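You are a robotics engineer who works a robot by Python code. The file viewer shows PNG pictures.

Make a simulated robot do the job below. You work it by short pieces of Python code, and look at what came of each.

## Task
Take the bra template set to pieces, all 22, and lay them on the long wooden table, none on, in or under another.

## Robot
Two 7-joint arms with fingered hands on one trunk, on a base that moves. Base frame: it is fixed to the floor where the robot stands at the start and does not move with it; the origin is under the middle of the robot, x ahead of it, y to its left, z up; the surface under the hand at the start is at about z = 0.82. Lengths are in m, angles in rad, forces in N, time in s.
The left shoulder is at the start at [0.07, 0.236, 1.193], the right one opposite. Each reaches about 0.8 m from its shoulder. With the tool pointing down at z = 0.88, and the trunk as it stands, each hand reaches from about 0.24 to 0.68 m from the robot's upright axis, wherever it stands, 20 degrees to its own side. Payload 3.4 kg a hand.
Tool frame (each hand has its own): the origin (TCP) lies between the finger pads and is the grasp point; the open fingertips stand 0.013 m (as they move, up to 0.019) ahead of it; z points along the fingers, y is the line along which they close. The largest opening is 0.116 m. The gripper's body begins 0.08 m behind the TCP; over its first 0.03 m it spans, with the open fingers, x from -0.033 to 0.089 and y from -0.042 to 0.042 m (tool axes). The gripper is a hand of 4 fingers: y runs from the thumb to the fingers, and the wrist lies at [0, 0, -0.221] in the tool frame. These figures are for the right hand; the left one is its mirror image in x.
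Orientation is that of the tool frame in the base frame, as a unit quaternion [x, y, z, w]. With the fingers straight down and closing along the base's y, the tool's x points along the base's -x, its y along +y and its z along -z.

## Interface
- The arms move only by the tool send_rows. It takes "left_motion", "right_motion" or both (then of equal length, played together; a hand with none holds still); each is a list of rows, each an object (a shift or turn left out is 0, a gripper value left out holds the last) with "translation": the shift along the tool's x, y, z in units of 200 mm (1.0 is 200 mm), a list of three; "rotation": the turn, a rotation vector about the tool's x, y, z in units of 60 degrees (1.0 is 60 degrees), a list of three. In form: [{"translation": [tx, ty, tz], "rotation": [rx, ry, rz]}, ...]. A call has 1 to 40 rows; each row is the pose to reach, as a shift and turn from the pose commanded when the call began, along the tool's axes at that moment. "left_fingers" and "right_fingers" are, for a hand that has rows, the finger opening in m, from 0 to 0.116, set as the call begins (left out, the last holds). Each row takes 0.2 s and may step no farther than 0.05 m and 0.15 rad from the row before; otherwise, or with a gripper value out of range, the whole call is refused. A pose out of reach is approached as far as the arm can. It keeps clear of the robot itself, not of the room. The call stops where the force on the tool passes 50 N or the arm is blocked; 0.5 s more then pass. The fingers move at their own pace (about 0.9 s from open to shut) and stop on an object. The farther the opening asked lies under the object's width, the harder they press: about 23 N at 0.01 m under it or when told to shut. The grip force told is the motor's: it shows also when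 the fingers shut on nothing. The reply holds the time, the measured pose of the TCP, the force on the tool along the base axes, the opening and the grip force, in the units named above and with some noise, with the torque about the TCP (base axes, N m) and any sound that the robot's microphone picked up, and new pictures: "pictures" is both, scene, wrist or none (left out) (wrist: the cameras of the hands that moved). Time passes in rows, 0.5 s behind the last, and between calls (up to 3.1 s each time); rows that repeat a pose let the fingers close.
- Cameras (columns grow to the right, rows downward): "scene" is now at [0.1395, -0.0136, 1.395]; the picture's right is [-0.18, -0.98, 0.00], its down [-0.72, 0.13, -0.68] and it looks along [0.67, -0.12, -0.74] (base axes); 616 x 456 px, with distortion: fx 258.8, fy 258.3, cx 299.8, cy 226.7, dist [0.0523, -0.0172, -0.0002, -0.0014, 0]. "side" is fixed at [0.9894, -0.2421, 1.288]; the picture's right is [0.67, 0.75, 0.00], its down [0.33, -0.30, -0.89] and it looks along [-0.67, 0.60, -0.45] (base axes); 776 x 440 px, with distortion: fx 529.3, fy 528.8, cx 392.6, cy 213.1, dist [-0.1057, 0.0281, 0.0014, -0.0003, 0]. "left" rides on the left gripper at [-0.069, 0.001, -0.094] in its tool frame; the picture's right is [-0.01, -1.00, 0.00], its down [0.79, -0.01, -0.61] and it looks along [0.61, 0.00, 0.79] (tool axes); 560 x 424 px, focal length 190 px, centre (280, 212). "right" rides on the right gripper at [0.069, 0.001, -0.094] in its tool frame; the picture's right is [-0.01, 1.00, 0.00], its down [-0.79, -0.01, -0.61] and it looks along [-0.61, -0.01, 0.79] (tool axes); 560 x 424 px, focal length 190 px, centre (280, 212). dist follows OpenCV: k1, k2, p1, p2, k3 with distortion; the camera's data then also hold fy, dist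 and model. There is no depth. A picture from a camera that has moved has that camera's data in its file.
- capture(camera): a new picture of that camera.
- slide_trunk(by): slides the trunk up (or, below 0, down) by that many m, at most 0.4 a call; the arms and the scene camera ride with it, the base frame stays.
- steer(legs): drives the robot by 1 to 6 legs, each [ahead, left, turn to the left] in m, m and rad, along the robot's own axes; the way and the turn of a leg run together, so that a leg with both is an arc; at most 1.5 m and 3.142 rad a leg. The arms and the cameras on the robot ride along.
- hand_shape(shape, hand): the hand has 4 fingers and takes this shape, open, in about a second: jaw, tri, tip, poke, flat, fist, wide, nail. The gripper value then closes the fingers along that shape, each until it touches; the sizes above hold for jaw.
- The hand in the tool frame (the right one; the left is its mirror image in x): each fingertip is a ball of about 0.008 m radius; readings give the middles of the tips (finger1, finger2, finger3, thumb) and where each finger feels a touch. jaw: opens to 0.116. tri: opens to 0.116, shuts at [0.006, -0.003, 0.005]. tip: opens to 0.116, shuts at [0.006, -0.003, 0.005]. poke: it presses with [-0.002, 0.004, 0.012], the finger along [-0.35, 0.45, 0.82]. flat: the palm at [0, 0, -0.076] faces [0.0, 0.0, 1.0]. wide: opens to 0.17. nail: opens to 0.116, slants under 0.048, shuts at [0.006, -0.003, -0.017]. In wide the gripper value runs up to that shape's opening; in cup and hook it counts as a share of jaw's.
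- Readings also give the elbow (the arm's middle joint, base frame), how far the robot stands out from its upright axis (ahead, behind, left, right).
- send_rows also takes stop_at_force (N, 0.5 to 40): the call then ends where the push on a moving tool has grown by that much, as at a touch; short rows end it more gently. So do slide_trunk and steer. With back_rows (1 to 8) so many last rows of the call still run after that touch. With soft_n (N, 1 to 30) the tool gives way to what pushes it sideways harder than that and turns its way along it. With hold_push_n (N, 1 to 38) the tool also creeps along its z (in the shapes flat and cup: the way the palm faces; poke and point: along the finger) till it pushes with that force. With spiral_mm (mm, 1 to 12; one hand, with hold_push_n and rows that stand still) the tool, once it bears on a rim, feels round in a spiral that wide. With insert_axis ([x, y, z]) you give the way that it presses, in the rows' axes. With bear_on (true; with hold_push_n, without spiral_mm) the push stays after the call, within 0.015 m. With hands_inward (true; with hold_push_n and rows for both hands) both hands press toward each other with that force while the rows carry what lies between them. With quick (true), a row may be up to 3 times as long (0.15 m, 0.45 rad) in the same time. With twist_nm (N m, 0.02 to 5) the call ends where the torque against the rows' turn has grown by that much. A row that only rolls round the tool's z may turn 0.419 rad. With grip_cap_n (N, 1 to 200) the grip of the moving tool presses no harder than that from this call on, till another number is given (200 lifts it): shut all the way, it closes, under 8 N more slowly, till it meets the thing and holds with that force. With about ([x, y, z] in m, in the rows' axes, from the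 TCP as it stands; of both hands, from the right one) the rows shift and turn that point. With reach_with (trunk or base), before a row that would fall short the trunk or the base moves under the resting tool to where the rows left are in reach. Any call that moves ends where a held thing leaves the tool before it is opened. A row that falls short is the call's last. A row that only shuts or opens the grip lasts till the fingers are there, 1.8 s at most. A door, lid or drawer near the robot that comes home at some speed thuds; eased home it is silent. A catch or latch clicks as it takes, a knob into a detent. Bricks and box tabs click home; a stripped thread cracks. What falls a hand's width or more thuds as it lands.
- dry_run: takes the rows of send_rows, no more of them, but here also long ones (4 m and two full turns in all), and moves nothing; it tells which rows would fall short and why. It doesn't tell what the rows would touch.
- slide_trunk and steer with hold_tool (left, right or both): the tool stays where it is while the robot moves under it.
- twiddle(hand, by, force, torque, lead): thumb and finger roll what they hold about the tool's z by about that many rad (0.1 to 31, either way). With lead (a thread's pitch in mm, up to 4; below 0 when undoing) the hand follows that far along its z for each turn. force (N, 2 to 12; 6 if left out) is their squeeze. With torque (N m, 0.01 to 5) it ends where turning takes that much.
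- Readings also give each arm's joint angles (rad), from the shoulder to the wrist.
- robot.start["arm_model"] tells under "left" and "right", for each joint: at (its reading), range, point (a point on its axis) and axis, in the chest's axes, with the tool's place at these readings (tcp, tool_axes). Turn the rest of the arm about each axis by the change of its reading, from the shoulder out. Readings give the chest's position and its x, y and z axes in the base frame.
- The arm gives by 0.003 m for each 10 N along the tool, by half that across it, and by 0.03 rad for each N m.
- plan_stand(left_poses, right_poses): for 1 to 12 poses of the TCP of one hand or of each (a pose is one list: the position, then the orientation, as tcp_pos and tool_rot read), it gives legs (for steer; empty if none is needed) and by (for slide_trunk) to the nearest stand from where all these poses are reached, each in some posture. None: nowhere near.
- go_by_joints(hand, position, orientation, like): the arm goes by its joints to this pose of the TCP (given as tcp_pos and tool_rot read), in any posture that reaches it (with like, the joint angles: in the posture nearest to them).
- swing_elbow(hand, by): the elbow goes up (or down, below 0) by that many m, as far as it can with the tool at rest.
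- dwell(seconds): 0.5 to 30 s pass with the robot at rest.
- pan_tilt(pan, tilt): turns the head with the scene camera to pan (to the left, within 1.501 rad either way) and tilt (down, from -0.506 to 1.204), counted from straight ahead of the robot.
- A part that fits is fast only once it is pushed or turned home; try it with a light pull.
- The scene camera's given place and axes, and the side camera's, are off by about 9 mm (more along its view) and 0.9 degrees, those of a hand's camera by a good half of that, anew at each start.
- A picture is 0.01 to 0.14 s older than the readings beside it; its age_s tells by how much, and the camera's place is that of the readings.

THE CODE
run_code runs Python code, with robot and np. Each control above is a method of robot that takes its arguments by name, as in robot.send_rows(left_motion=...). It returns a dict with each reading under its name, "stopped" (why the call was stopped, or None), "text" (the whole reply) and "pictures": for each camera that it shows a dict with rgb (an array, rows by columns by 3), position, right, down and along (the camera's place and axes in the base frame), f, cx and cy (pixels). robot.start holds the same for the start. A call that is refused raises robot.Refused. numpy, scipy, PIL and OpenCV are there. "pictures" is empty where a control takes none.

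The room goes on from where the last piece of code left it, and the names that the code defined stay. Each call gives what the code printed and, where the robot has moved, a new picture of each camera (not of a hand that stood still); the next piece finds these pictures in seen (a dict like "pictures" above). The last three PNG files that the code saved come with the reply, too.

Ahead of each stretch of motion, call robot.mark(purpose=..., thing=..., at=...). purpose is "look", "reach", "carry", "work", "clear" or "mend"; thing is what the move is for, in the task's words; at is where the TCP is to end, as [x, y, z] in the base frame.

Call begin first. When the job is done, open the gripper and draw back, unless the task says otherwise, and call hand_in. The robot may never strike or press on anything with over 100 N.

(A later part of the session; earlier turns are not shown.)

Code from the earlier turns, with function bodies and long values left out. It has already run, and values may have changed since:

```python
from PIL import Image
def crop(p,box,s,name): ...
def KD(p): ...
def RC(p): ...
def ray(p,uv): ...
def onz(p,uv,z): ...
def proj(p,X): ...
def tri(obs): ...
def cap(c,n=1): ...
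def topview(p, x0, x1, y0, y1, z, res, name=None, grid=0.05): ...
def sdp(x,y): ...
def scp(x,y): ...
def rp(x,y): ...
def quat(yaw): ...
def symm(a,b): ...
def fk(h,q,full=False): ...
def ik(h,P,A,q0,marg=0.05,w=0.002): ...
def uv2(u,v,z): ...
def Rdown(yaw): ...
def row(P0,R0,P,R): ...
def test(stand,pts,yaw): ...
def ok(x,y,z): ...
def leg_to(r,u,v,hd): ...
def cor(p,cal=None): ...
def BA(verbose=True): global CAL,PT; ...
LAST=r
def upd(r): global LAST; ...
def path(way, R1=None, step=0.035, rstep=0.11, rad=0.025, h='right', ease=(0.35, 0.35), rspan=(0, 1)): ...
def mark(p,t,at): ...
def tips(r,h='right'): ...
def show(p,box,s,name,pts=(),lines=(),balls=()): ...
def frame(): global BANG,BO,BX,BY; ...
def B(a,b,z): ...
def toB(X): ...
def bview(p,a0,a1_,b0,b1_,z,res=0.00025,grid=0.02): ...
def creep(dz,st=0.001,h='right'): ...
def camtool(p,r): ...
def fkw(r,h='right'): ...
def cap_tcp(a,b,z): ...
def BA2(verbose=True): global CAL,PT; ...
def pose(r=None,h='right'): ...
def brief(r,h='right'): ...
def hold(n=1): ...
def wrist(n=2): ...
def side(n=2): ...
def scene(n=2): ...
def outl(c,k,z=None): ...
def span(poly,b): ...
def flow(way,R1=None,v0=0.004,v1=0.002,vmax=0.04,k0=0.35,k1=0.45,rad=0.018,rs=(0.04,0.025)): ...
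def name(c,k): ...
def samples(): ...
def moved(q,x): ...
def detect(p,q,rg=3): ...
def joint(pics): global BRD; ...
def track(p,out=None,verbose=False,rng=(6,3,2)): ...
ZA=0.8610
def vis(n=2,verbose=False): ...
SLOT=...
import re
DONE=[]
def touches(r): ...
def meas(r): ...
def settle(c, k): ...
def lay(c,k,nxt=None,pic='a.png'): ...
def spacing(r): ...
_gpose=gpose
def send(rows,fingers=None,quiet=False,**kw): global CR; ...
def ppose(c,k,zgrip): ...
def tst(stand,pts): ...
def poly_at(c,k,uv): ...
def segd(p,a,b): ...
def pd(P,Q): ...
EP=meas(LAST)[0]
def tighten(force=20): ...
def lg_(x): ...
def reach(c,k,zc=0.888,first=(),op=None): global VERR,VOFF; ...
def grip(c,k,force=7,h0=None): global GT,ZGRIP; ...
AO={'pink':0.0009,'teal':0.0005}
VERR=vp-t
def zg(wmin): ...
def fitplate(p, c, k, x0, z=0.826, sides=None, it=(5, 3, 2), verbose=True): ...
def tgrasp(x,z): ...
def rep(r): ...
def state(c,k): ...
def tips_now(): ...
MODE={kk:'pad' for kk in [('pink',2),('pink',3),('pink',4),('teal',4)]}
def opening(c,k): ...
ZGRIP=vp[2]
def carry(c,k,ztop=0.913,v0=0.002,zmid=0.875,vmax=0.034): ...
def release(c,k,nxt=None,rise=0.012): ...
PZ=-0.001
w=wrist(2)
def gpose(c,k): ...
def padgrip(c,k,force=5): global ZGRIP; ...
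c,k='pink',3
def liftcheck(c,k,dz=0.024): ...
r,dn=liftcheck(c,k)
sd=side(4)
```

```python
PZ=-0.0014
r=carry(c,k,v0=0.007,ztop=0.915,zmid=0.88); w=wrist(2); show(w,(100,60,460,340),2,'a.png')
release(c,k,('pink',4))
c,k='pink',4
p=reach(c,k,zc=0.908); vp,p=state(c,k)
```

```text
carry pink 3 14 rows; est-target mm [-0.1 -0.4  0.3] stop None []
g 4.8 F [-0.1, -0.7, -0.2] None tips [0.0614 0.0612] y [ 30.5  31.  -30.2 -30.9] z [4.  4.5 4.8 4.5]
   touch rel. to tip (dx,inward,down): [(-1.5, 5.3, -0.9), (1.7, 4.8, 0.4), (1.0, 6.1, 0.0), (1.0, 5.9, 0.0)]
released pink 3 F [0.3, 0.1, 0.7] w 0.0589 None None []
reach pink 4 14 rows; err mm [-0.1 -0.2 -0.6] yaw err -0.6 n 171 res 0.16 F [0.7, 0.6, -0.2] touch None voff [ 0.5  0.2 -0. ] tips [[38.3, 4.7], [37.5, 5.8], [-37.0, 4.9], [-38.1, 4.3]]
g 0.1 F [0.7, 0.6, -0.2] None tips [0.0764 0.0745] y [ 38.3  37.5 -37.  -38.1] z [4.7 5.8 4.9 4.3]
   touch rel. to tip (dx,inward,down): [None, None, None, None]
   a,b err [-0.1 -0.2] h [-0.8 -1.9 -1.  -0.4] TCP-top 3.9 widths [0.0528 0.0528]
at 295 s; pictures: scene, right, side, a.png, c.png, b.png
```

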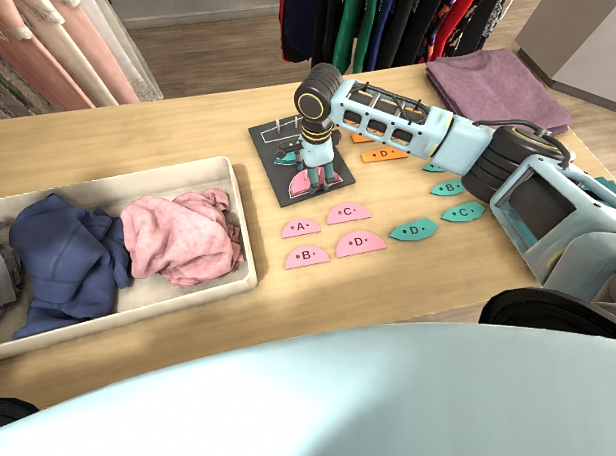

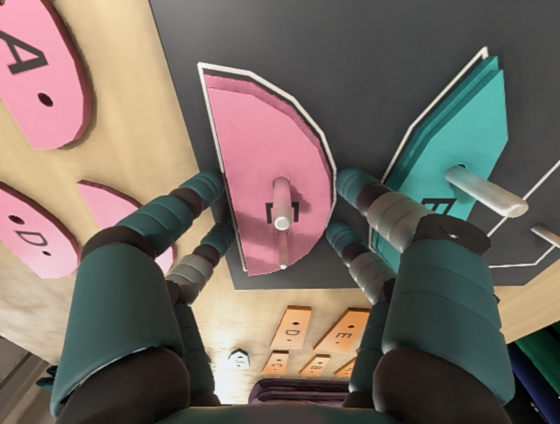

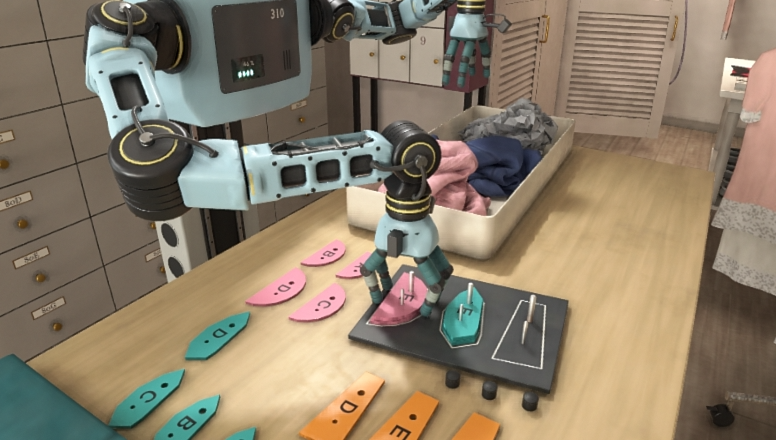

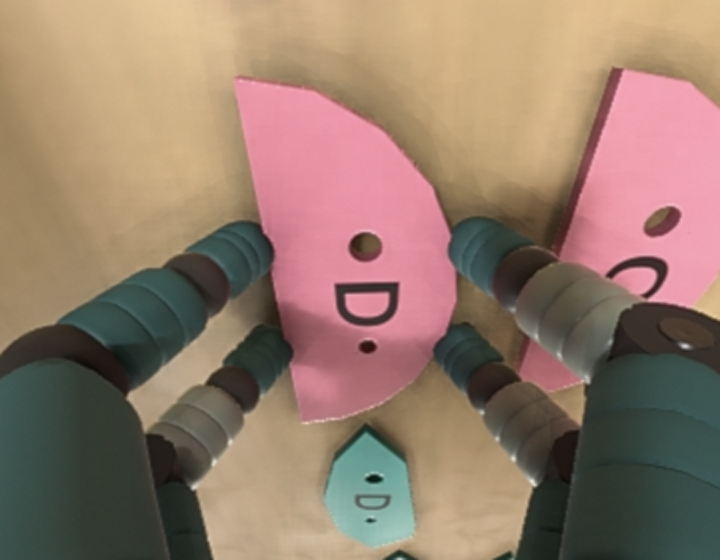

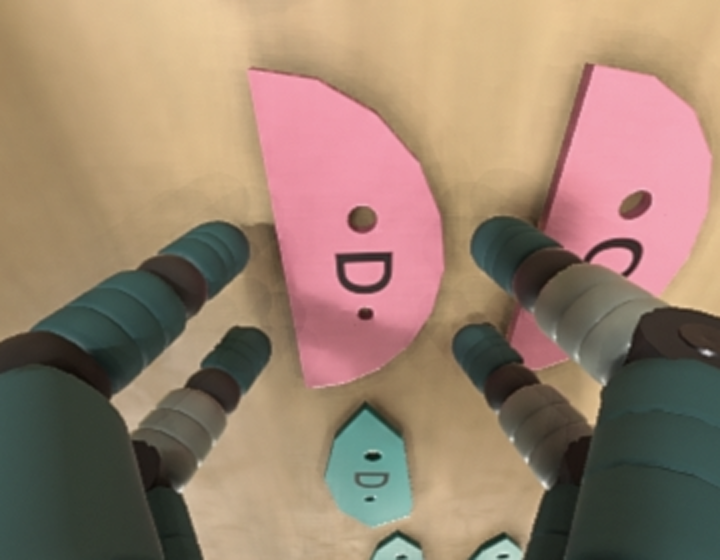

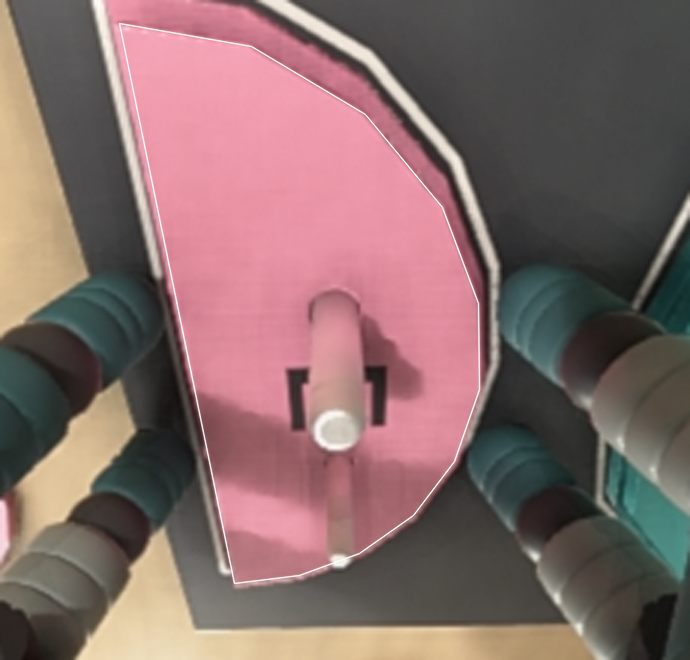

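```python
p=padgrip(c,k)
s1,s2=spacing(LAST); t,d,m,w1,w2=gpose(c,k)
assert 0.010<s1-w1<0.016 and 0.010<s2-w2<0.016
r,dn=liftcheck(c,k,0.026); print(dn)
sd=side(4); show(sd,(350,220,470,340),6,'a.png');
```

```text
g 4.9 F [-0.2, 0.3, 1.7] [-0.36, -0.02, 1.08] tips [0.0647 0.064 ] y [ 32.5  32.2 -31.8 -32.2] z [4.3 4.3 5.8 3.7]
   touch rel. to tip (dx,inward,down): [(-0.7, 4.9, 1.7), (1.0, 4.1, 2.4), (0.2, 4.1, 0.9), (-0.1, 6.0, 2.7)]
   a,b err [-0.4 -0.4] h [ 0.2  0.2 -1.3  0.8] TCP-top 4.5 widths [0.0528 0.0528]
[[18.4, 32.4, 5.3], [-19.2, 32.7, 5.2], [-19.0, -32.2, 6.2], [17.7, -32.9, 4.3]]
lift None 298.0
g 5.3 F [0.1, -0.4, 0.0] None tips [0.0647 0.0642] y [ 32.5  32.4 -31.8 -32.2] z [4.3 5.  5.8 3.7]
   touch rel. to tip (dx,inward,down): [(-0.6, 4.7, 0.9), (0.8, 5.8, 0.4), (0.1, 5.5, -0.9), (0.3, 5.8, 0.3)]
   a,b err [-0.5 -0.2] h [25.3 24.6 23.8 25.9] TCP-top 29.6 widths [0.0528 0.0528]
[ 0.0009  0.0004 -0.0009  0.0003]
at 298 s; pictures: scene, right, side, g.png, b.png, a.png
```

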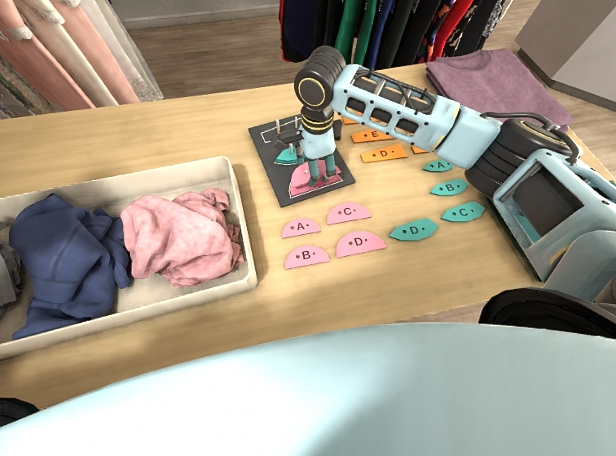

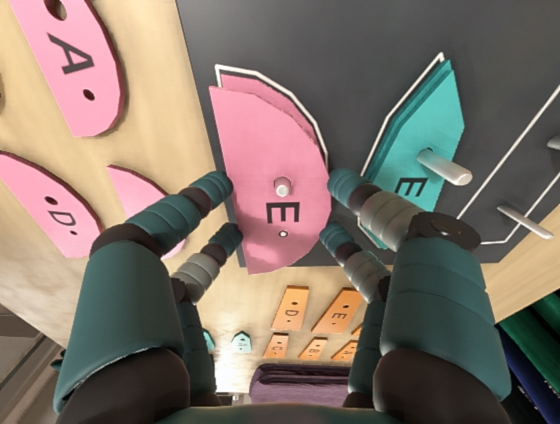

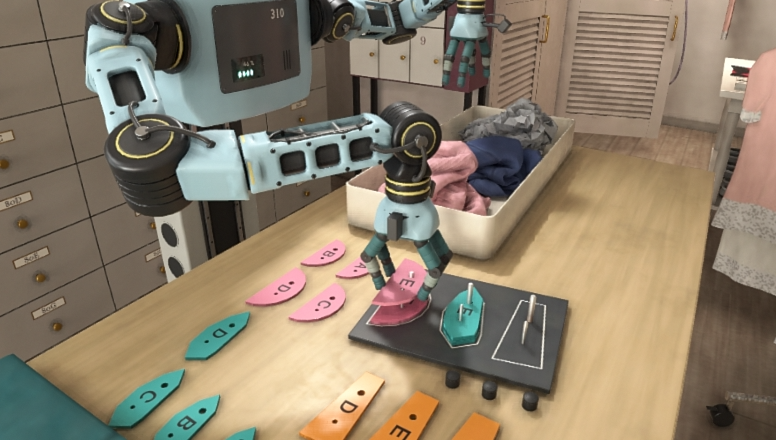

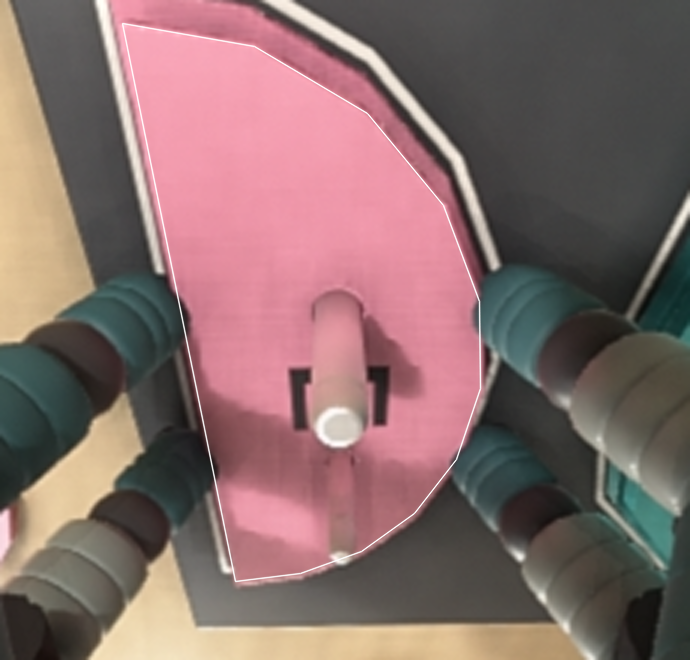

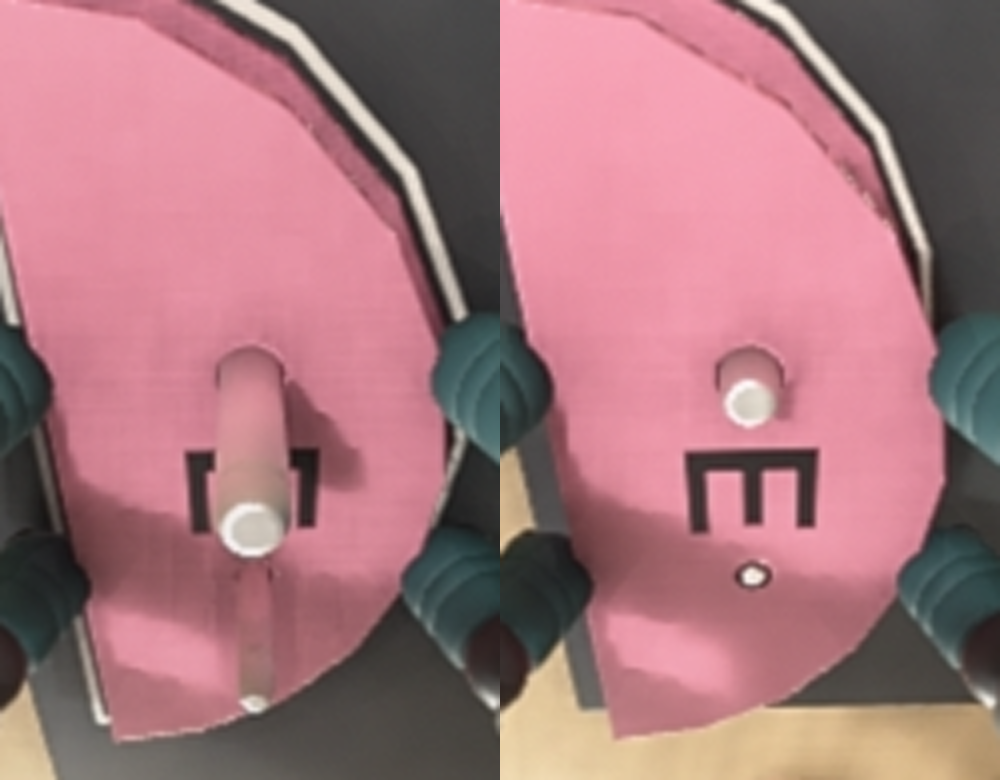

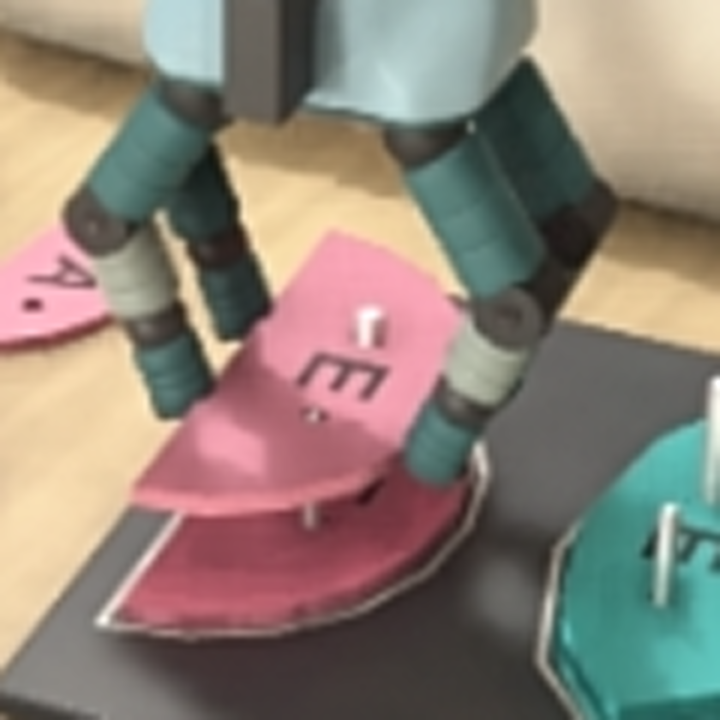

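```python
SLOT[('teal',4)]=(-0.240,0.332); SLOT[('pink',5)]=(-0.128,0.466); SLOT[('teal',5)]=(-0.131,0.545)
PZ=-0.0018
r=carry(c,k,v0=0.007,ztop=0.915,zmid=0.875); w=wrist(2); show(w,(100,60,460,340),2,'a.png')
release(c,k)
c,k='teal',4
p=reach(c,k,zc=0.912); vp,p=state(c,k)
```

```text
carry pink 4 17 rows; est-target mm [ 0.3 -1.2  1. ] stop None []
g 4.8 F [0.0, 0.9, -1.1] None tips [0.0647 0.0642] y [ 32.5  32.4 -31.8 -32.2] z [4.3 5.  5.8 3.7]
   touch rel. to tip (dx,inward,down): [(-0.3, 5.3, 0.7), (0.7, 5.4, 0.7), (0.3, 6.6, -1.3), (-0.7, 4.6, 0.4)]
released pink 4 F [0.3, -0.2, -0.2] w 0.058 None None []
reach teal 4 18 rows; err mm [ 1.1 -0.7  0.1] yaw err -0.2 n 170 res 0.19 F [-0.1, 0.1, 0.3] touch None voff [0.4 0.3 0.1] tips [[34.0, 4.7], [33.6, 5.1], [-34.3, 4.6], [-33.9, 4.0]]
g 0.0 F [-0.1, 0.1, 0.3] None tips [0.0679 0.0679] y [ 34.   33.6 -34.3 -33.9] z [4.7 5.1 4.6 4. ]
   touch rel. to tip (dx,inward,down): [None, None, None, None]
   a,b err [ 1.1 -0.7] h [-0.1 -0.5 -0.   0.6] TCP-top 4.6 widths [0.0424 0.0461]
at 308 s; pictures: scene, right, side, a.png, c.png, b.png
```

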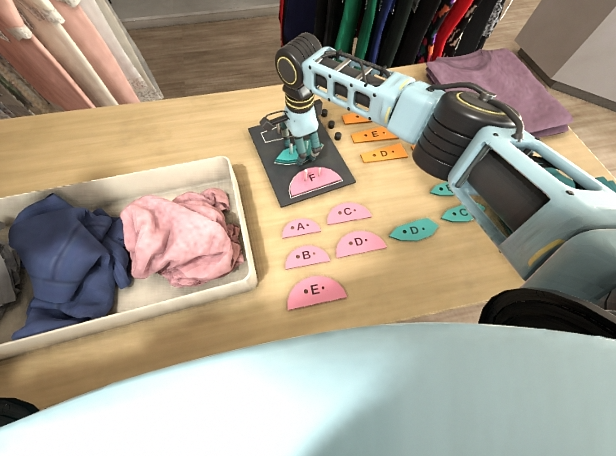

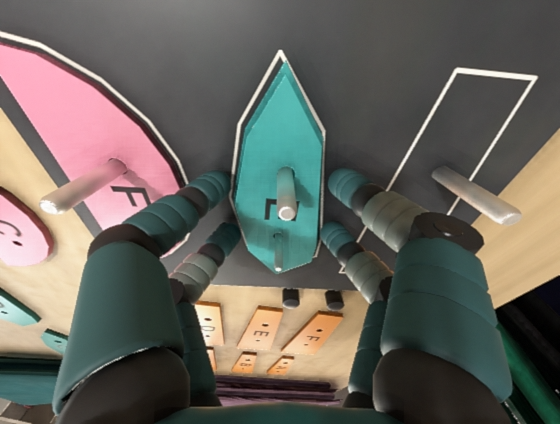

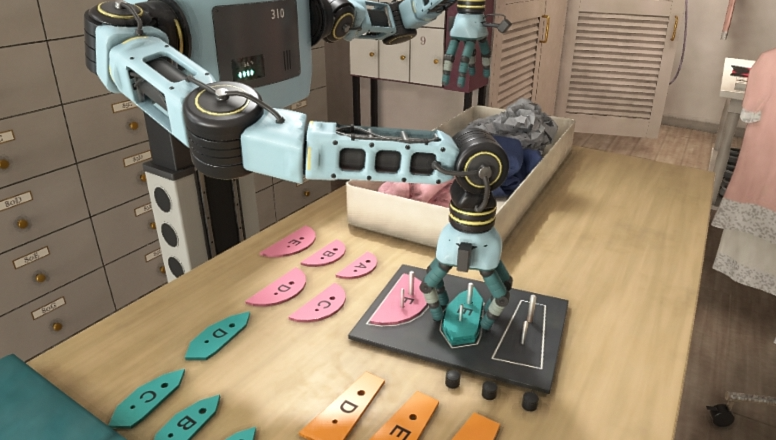

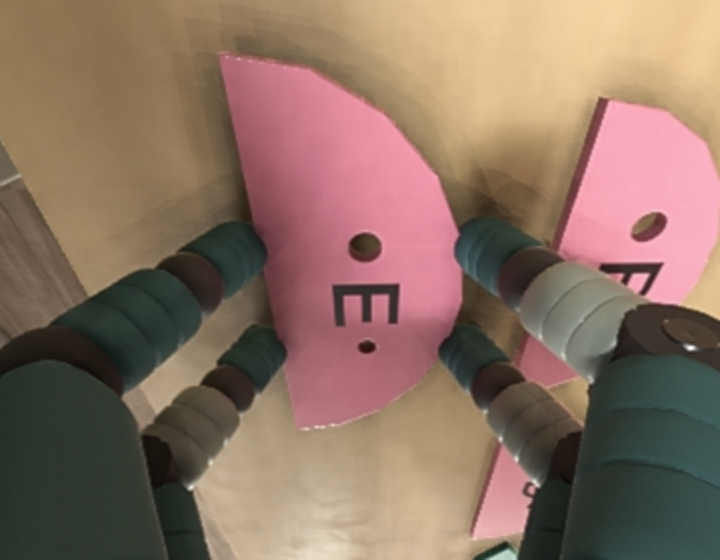

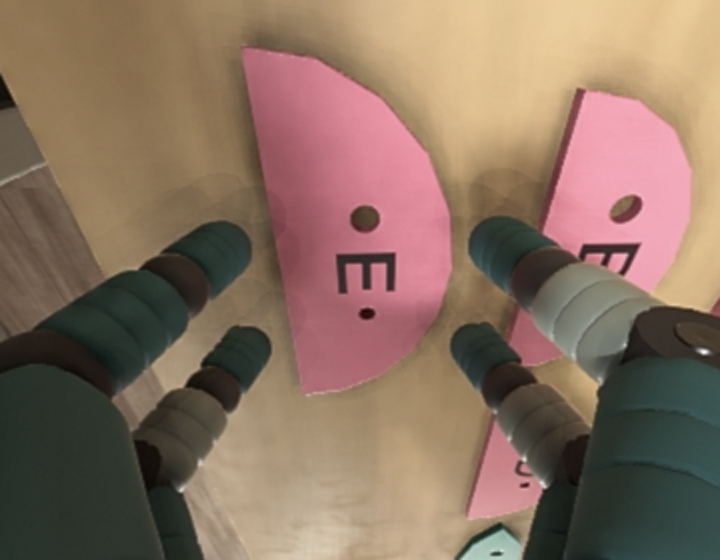

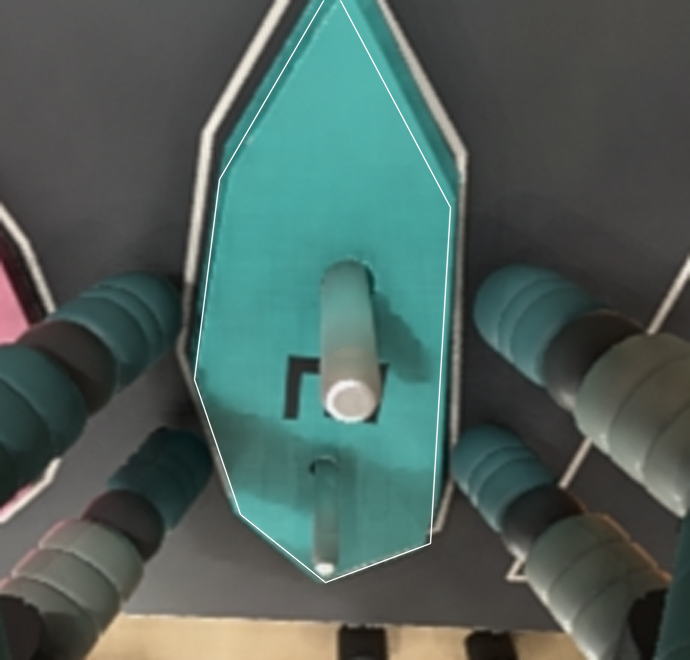

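```python
p=padgrip(c,k)
s1,s2=spacing(LAST); t,d,m,w1,w2=gpose(c,k)
assert 0.009<s1-w1<0.016 and 0.009<s2-w2<0.016
r,dn=liftcheck(c,k,0.026); print(dn)
sd=side(4); show(sd,(400,220,540,370),5,'a.png');
```

```text
g 5.0 F [-0.6, -0.8, 1.0] [-0.4, -0.06, 0.07] tips [0.0553 0.059 ] y [ 27.5  29.5 -29.5 -27.8] z [4.  4.5 4.9 4.8]
   touch rel. to tip (dx,inward,down): [(-2.2, 6.2, 1.6), (-0.5, 5.8, 0.8), (1.5, 5.4, -0.6), (-1.0, 4.7, 1.8)]
   a,b err [ 1.  -0.5] h [ 0.8  0.3 -0.1  0. ] TCP-top 4.8 widths [0.0424 0.0461]
[[20.3, 26.1, 3.3], [-18.4, 28.6, 4.4], [-18.0, -30.6, 4.4], [18.7, -29.6, 4.2]]
lift None 310.5
g 5.2 F [0.9, -0.6, -0.3] None tips [0.0553 0.059 ] y [ 27.5  29.5 -29.5 -27.8] z [4.  4.5 4.9 4.8]
   touch rel. to tip (dx,inward,down): [(-2.0, 6.4, -0.4), (-0.4, 5.0, 0.8), (0.3, 5.2, 0.6), (-1.4, 6.1, 0.5)]
   a,b err [ 0.8 -0.2] h [27.2 26.7 26.3 26.4] TCP-top 31.2 widths [0.0424 0.0461]
[-0.0004  0.0008  0.0006  0.0005]
at 310 s; pictures: scene, right, side, g.png, b.png, a.png
```

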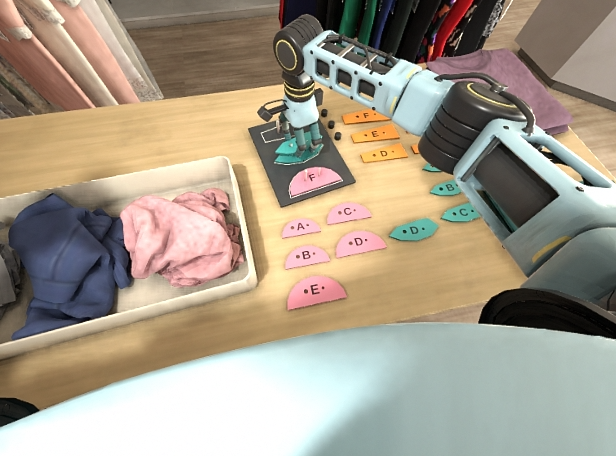

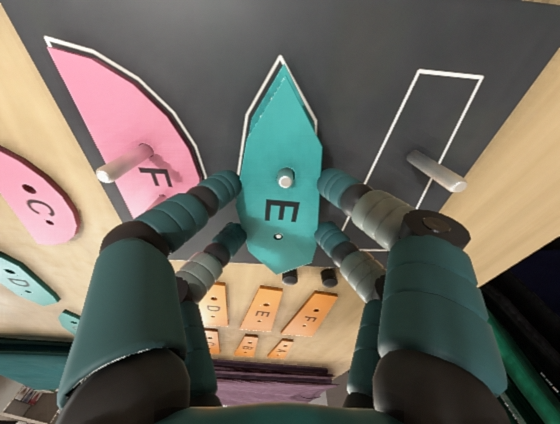

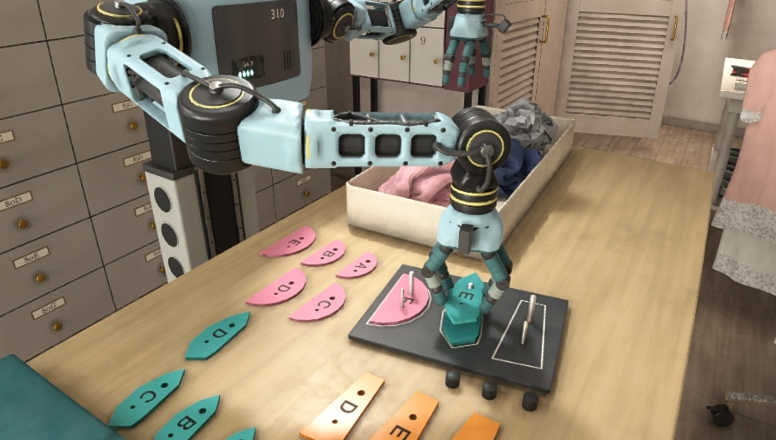

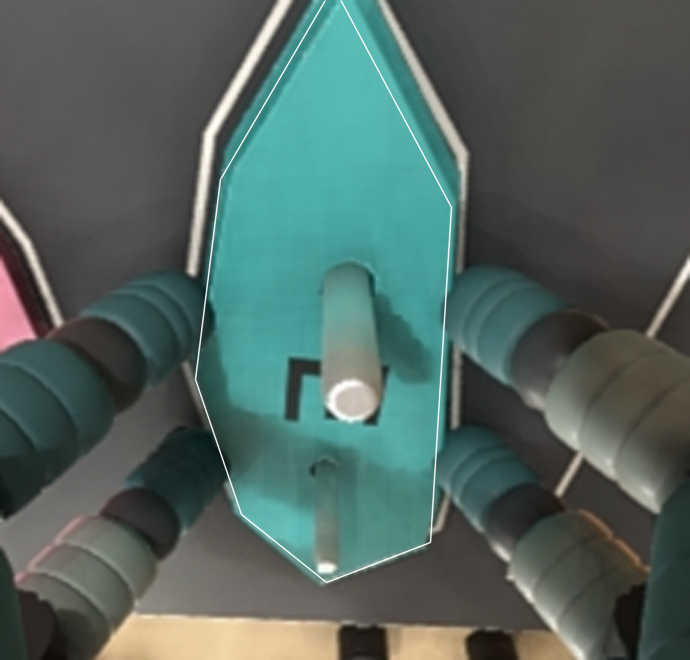

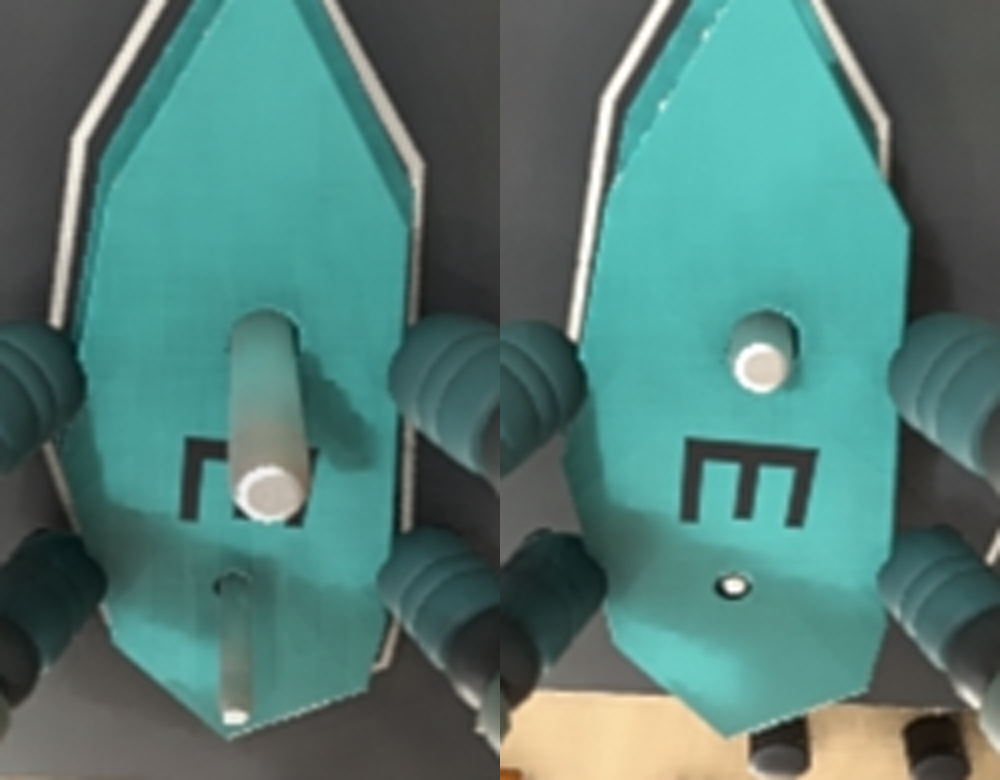

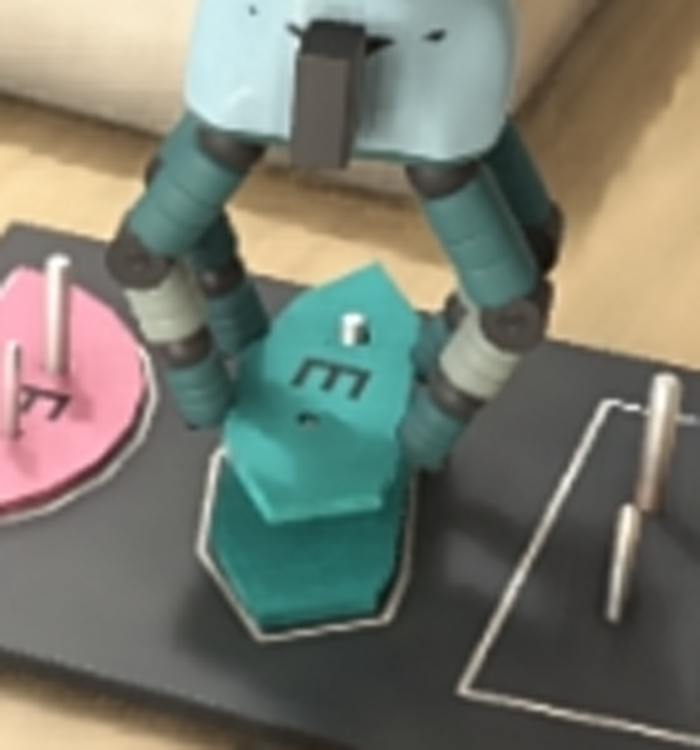

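```python
PZ=-0.0012
r=carry(c,k,v0=0.007,ztop=0.915,zmid=0.868); w=wrist(2); show(w,(100,60,460,340),2,'a.png'); print(EP)
release(c,k)
```

```text
carry teal 4 22 rows; est-target mm [-0.  -1.6 -1.5] stop None []
g 5.2 F [1.5, -1.9, 3.0] None tips [0.0556 0.0581] y [ 27.5  28.6 -29.5 -28.1] z [4.  4.  4.9 3.5]
   touch rel. to tip (dx,inward,down): [(-1.8, 5.2, 0.7), (-0.1, 2.6, 2.6), (0.7, 3.5, 2.5), (-0.4, 5.8, 1.3)]
[ 0.3807 -0.1494  0.8328]
released teal 4 F [1.1, -0.2, 0.4] w 0.0519 None None []
at 318 s; pictures: scene, right, side, a.png, c.png
```

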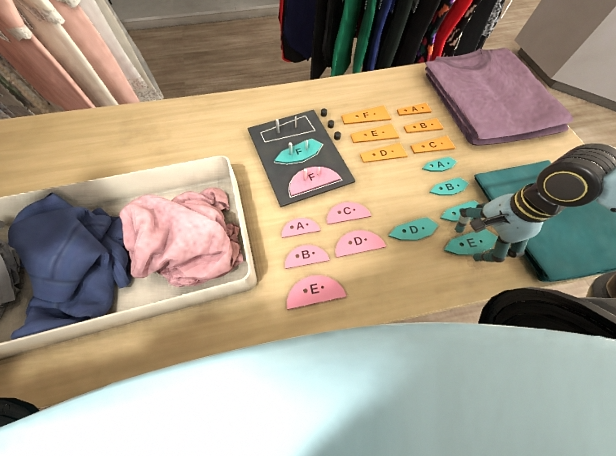

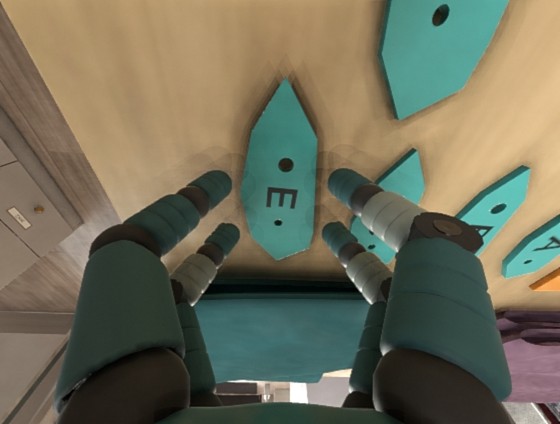

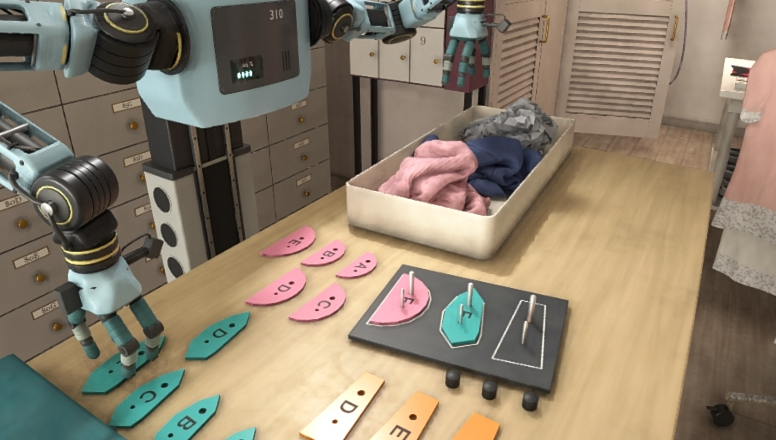

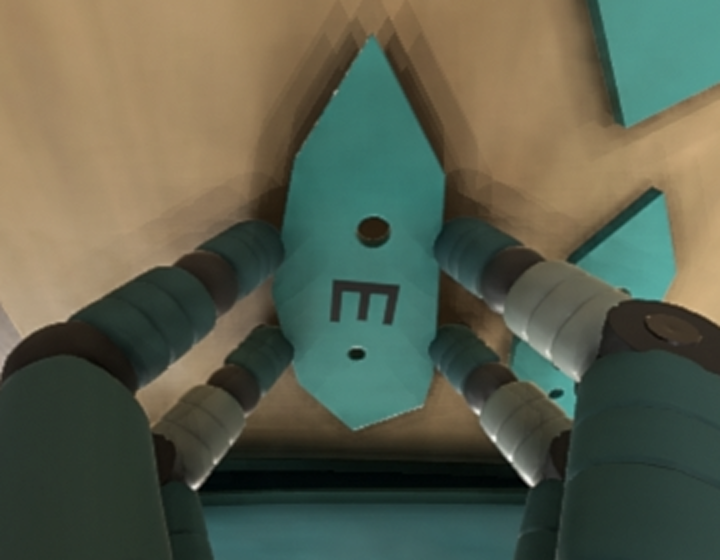

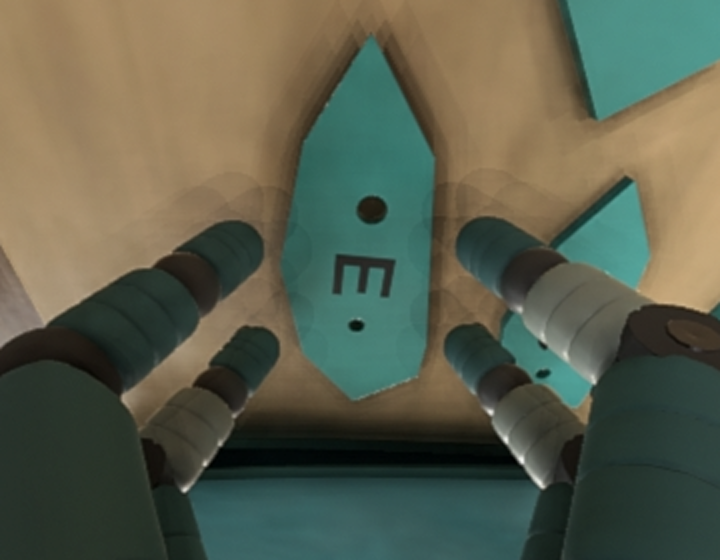

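```python
SLOT[('teal',5)]=(-0.131,0.543)
PL={kk:poly_at(*kk,v) for kk,v in SLOT.items()}
sc=scene(3); show(sc,(230,90,530,330),3.5,'a.png',lines=[[uv2(u,v,0.826) for u,v in P] for n,P in PL.items()])
for kk in [('teal',5),('pink',5),('teal',4)]: print(kk,[(round(a*1000),b) for a,b in sorted((pd(PL[kk],Q),str(n)) for n,Q in PL.items() if n!=kk)[:4]])
def gpose(c,k):
    t,d,m,w1,w2=_gpose(c,k); t=t+AO.get(c,0)*BX; t[2]=ZA-0.005*k+(0.0045 if MODE.get((c,k))=='pad' else 0.0090); return t,d,m,w1,w2
def opening(c,k): return max(_gpose(c,k)[3:])+(0.006 if MODE.get((c,k))=='pad' else -0.001)
c,k='teal',5
p=reach(c,k,zc=0.912); vp,p=state(c,k)
```

```text
('teal', 5) [(17, "('teal', 0)"), (18, "('pink', 5)"), (21, "('orange', 3)"), (47, "('orange', 2)")]
('pink', 5) [(15, "('pink', 2)"), (18, "('teal', 5)"), (23, "('teal', 3)"), (25, "('teal', 1)")]
('teal', 4) [(31, "('teal', 2)"), (42, "('teal', 3)"), (90, "('pink', 5)"), (102, "('teal', 1)")]
reach teal 5 20 rows; err mm [0.4 0.1 1.5] yaw err -0.2 n 179 res 0.26 F [-0.6, 1.3, 0.1] touch None voff [0.3 0.2 0.2] tips [[31.8, 4.0], [32.7, 3.7], [-32.6, 4.1], [-32.0, 4.0]]
g 0.0 F [-0.6, 1.3, 0.1] None tips [0.0638 0.0653] y [ 31.8  32.7 -32.6 -32. ] z [4.  3.7 4.1 4. ]
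   touch rel. to tip (dx,inward,down): [None, None, None, None]
   a,b err [0.4 0.1] h [6.5 6.8 6.4 6.5] TCP-top 10.5 widths [0.0456 0.0493]
at 323 s; pictures: scene, right, side, a.png, b.png
```

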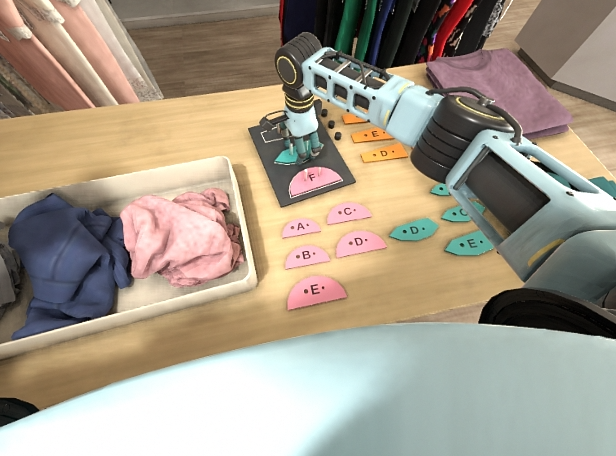

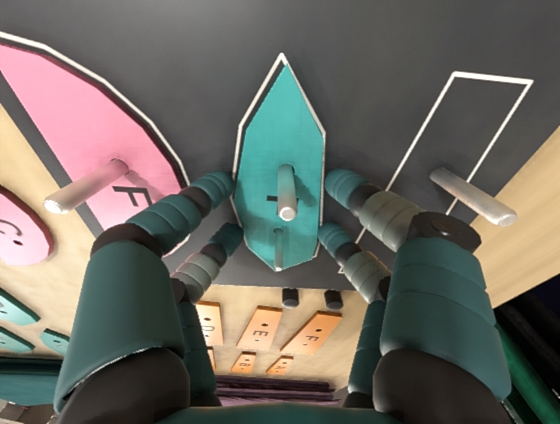

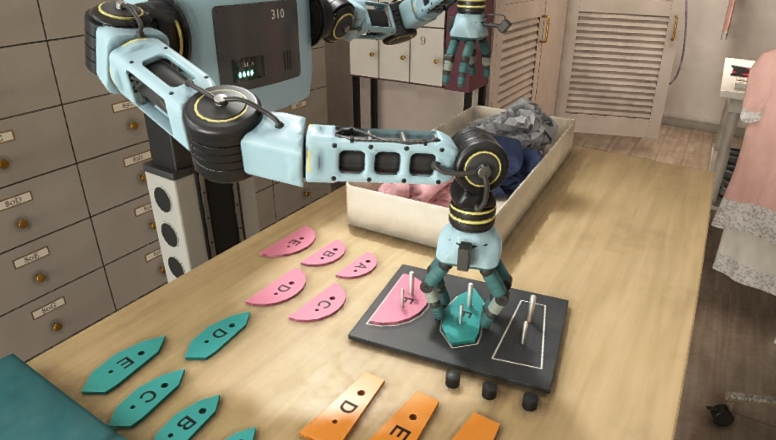

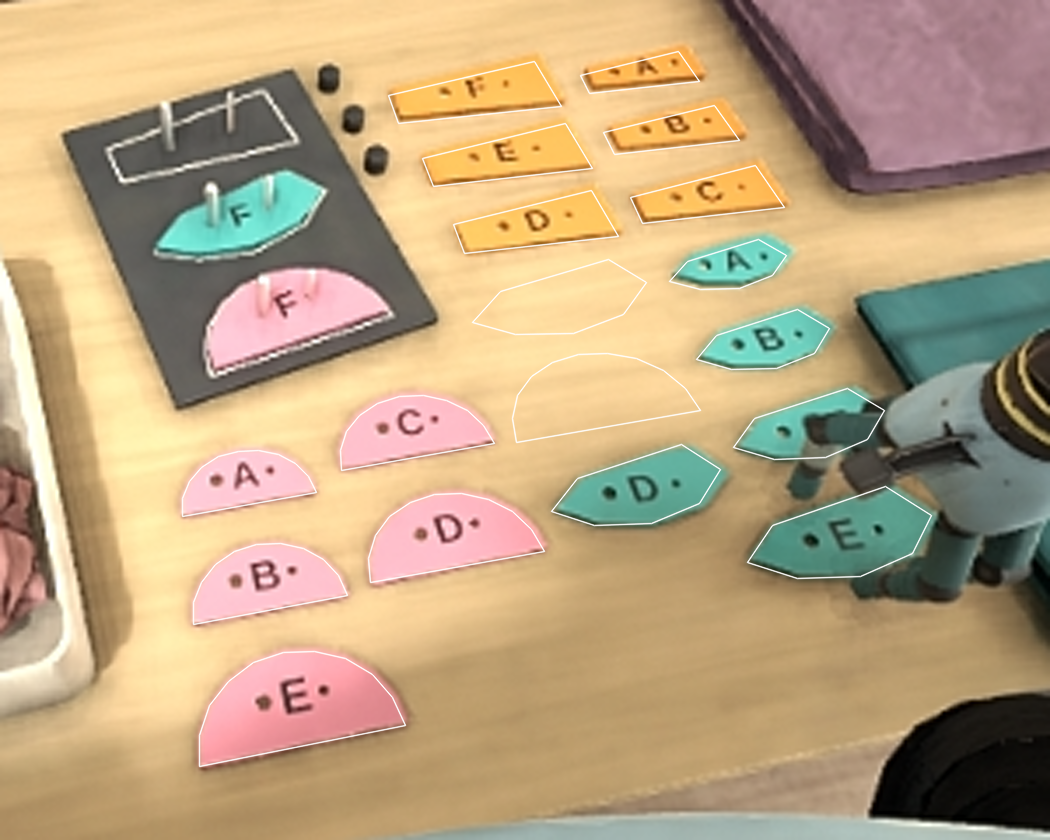

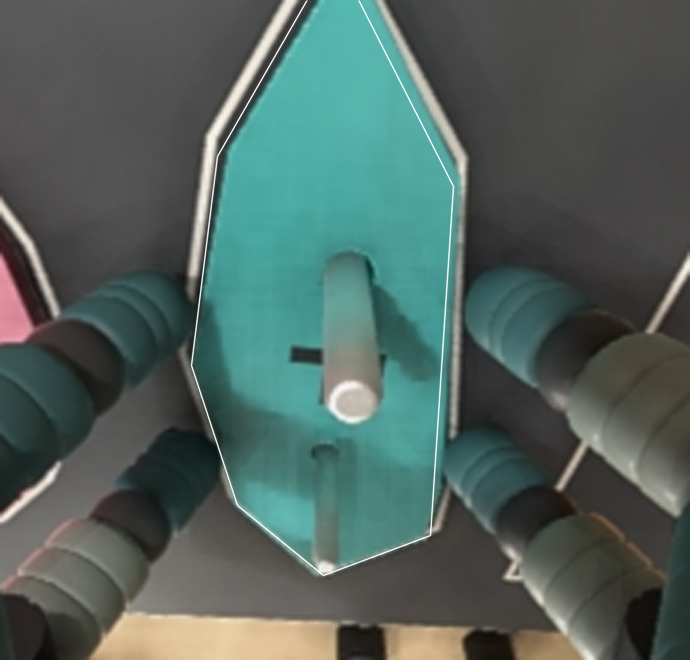

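```python
P,R=pose(); g=P-[0,0,0.0019]
r=send([row(P,R,g,R)]*3,quiet=True); vp,p=state(c,k)
assert r['right_ft_force'][2]<6
r=send(hold(1),0.0,grip_cap_n=7,quiet=True); print(r['time'],r['right_width']); vp,p=state(c,k); ZGRIP=vp[2]
show(p,(190,100,380,290),4,'g.png',lines=[outl(c,k)]); print(tips_now().tolist())
```

```text
g 0.1 F [0.0, 0.4, 0.2] [0.09, -0.31, -0.3] tips [0.0638 0.0653] y [ 31.8  32.7 -32.6 -32. ] z [4.  3.7 4.1 4. ]
   touch rel. to tip (dx,inward,down): [None, None, None, None]
   a,b err [0.5 0.1] h [4.9 5.2 4.8 4.9] TCP-top 8.9 widths [0.0456 0.0493]
325.0 0.0351
g 6.5 F [0.2, 0.1, 6.3] [-0.18, -0.03, 3.09] tips [0.0453 0.0486] y [ 22.5  24.1 -24.5 -22.8] z [4.7 3.4 4.7 3.8]
   touch rel. to tip (dx,inward,down): [(-3.7, 0.0, 7.4), (-3.6, -1.0, 8.4), (4.3, -2.0, 7.4), (-3.1, -1.3, 7.3)]
   a,b err [0.2 0.5] h [6.7 8.  6.7 7.6] TCP-top 11.4 widths [0.0456 0.0493]
[[17.5, 21.3, 4.3], [-19.9, 23.3, 4.4], [-20.3, -24.7, 4.4], [17.8, -24.0, 4.3]]
at 325 s; pictures: scene, right, side, g.png
```

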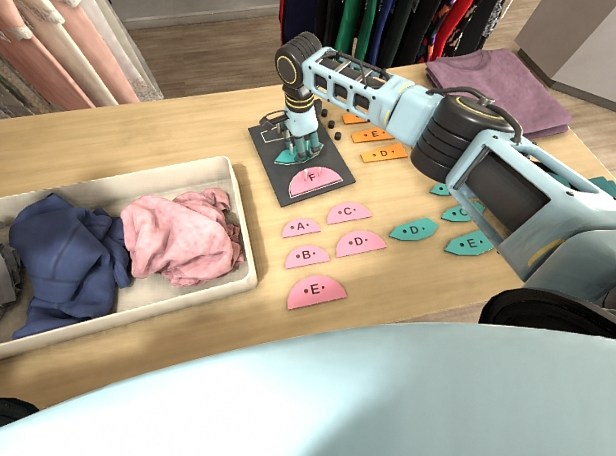

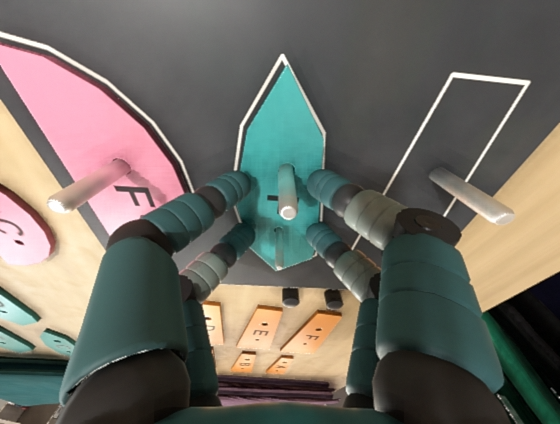

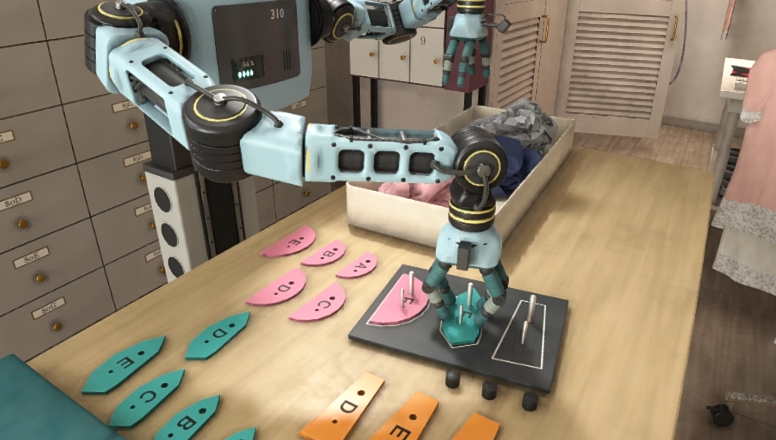

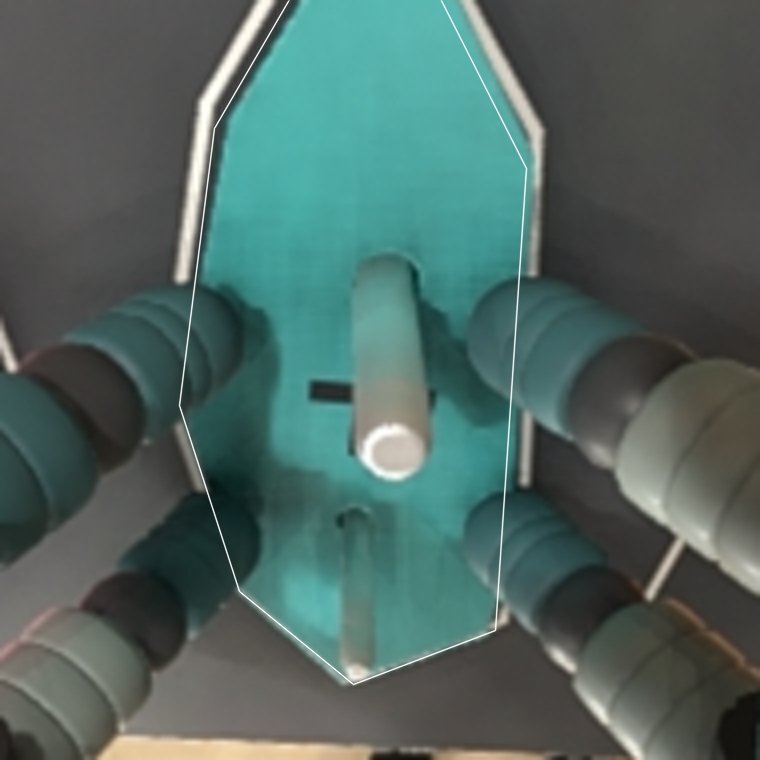

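```python
PZ=0.8362-ppose(c,k,ZGRIP)[0][2]; print(PZ)
r=carry(c,k,v0=0.0022,ztop=0.916,zmid=0.876,vmax=0.036); w=wrist(2); show(w,(100,60,460,340),2,'a.png'); print(EP)
```

```text
-0.0011679293737261176
carry teal 5 19 rows; est-target mm [ 0.2 -0.9 -0.5] stop None []
g 6.8 F [1.1, -0.7, 4.4] None tips [0.0453 0.0486] y [ 22.5  24.1 -24.5 -22.8] z [4.7 3.4 4.7 3.8]
   touch rel. to tip (dx,inward,down): [(-4.4, -1.4, 8.6), (-4.5, -0.4, 10.2), (5.7, -2.1, 8.3), (-4.4, -0.6, 9.0)]
[0.5568 0.0104 0.8357]
at 329 s; pictures: scene, right, side, a.png
```

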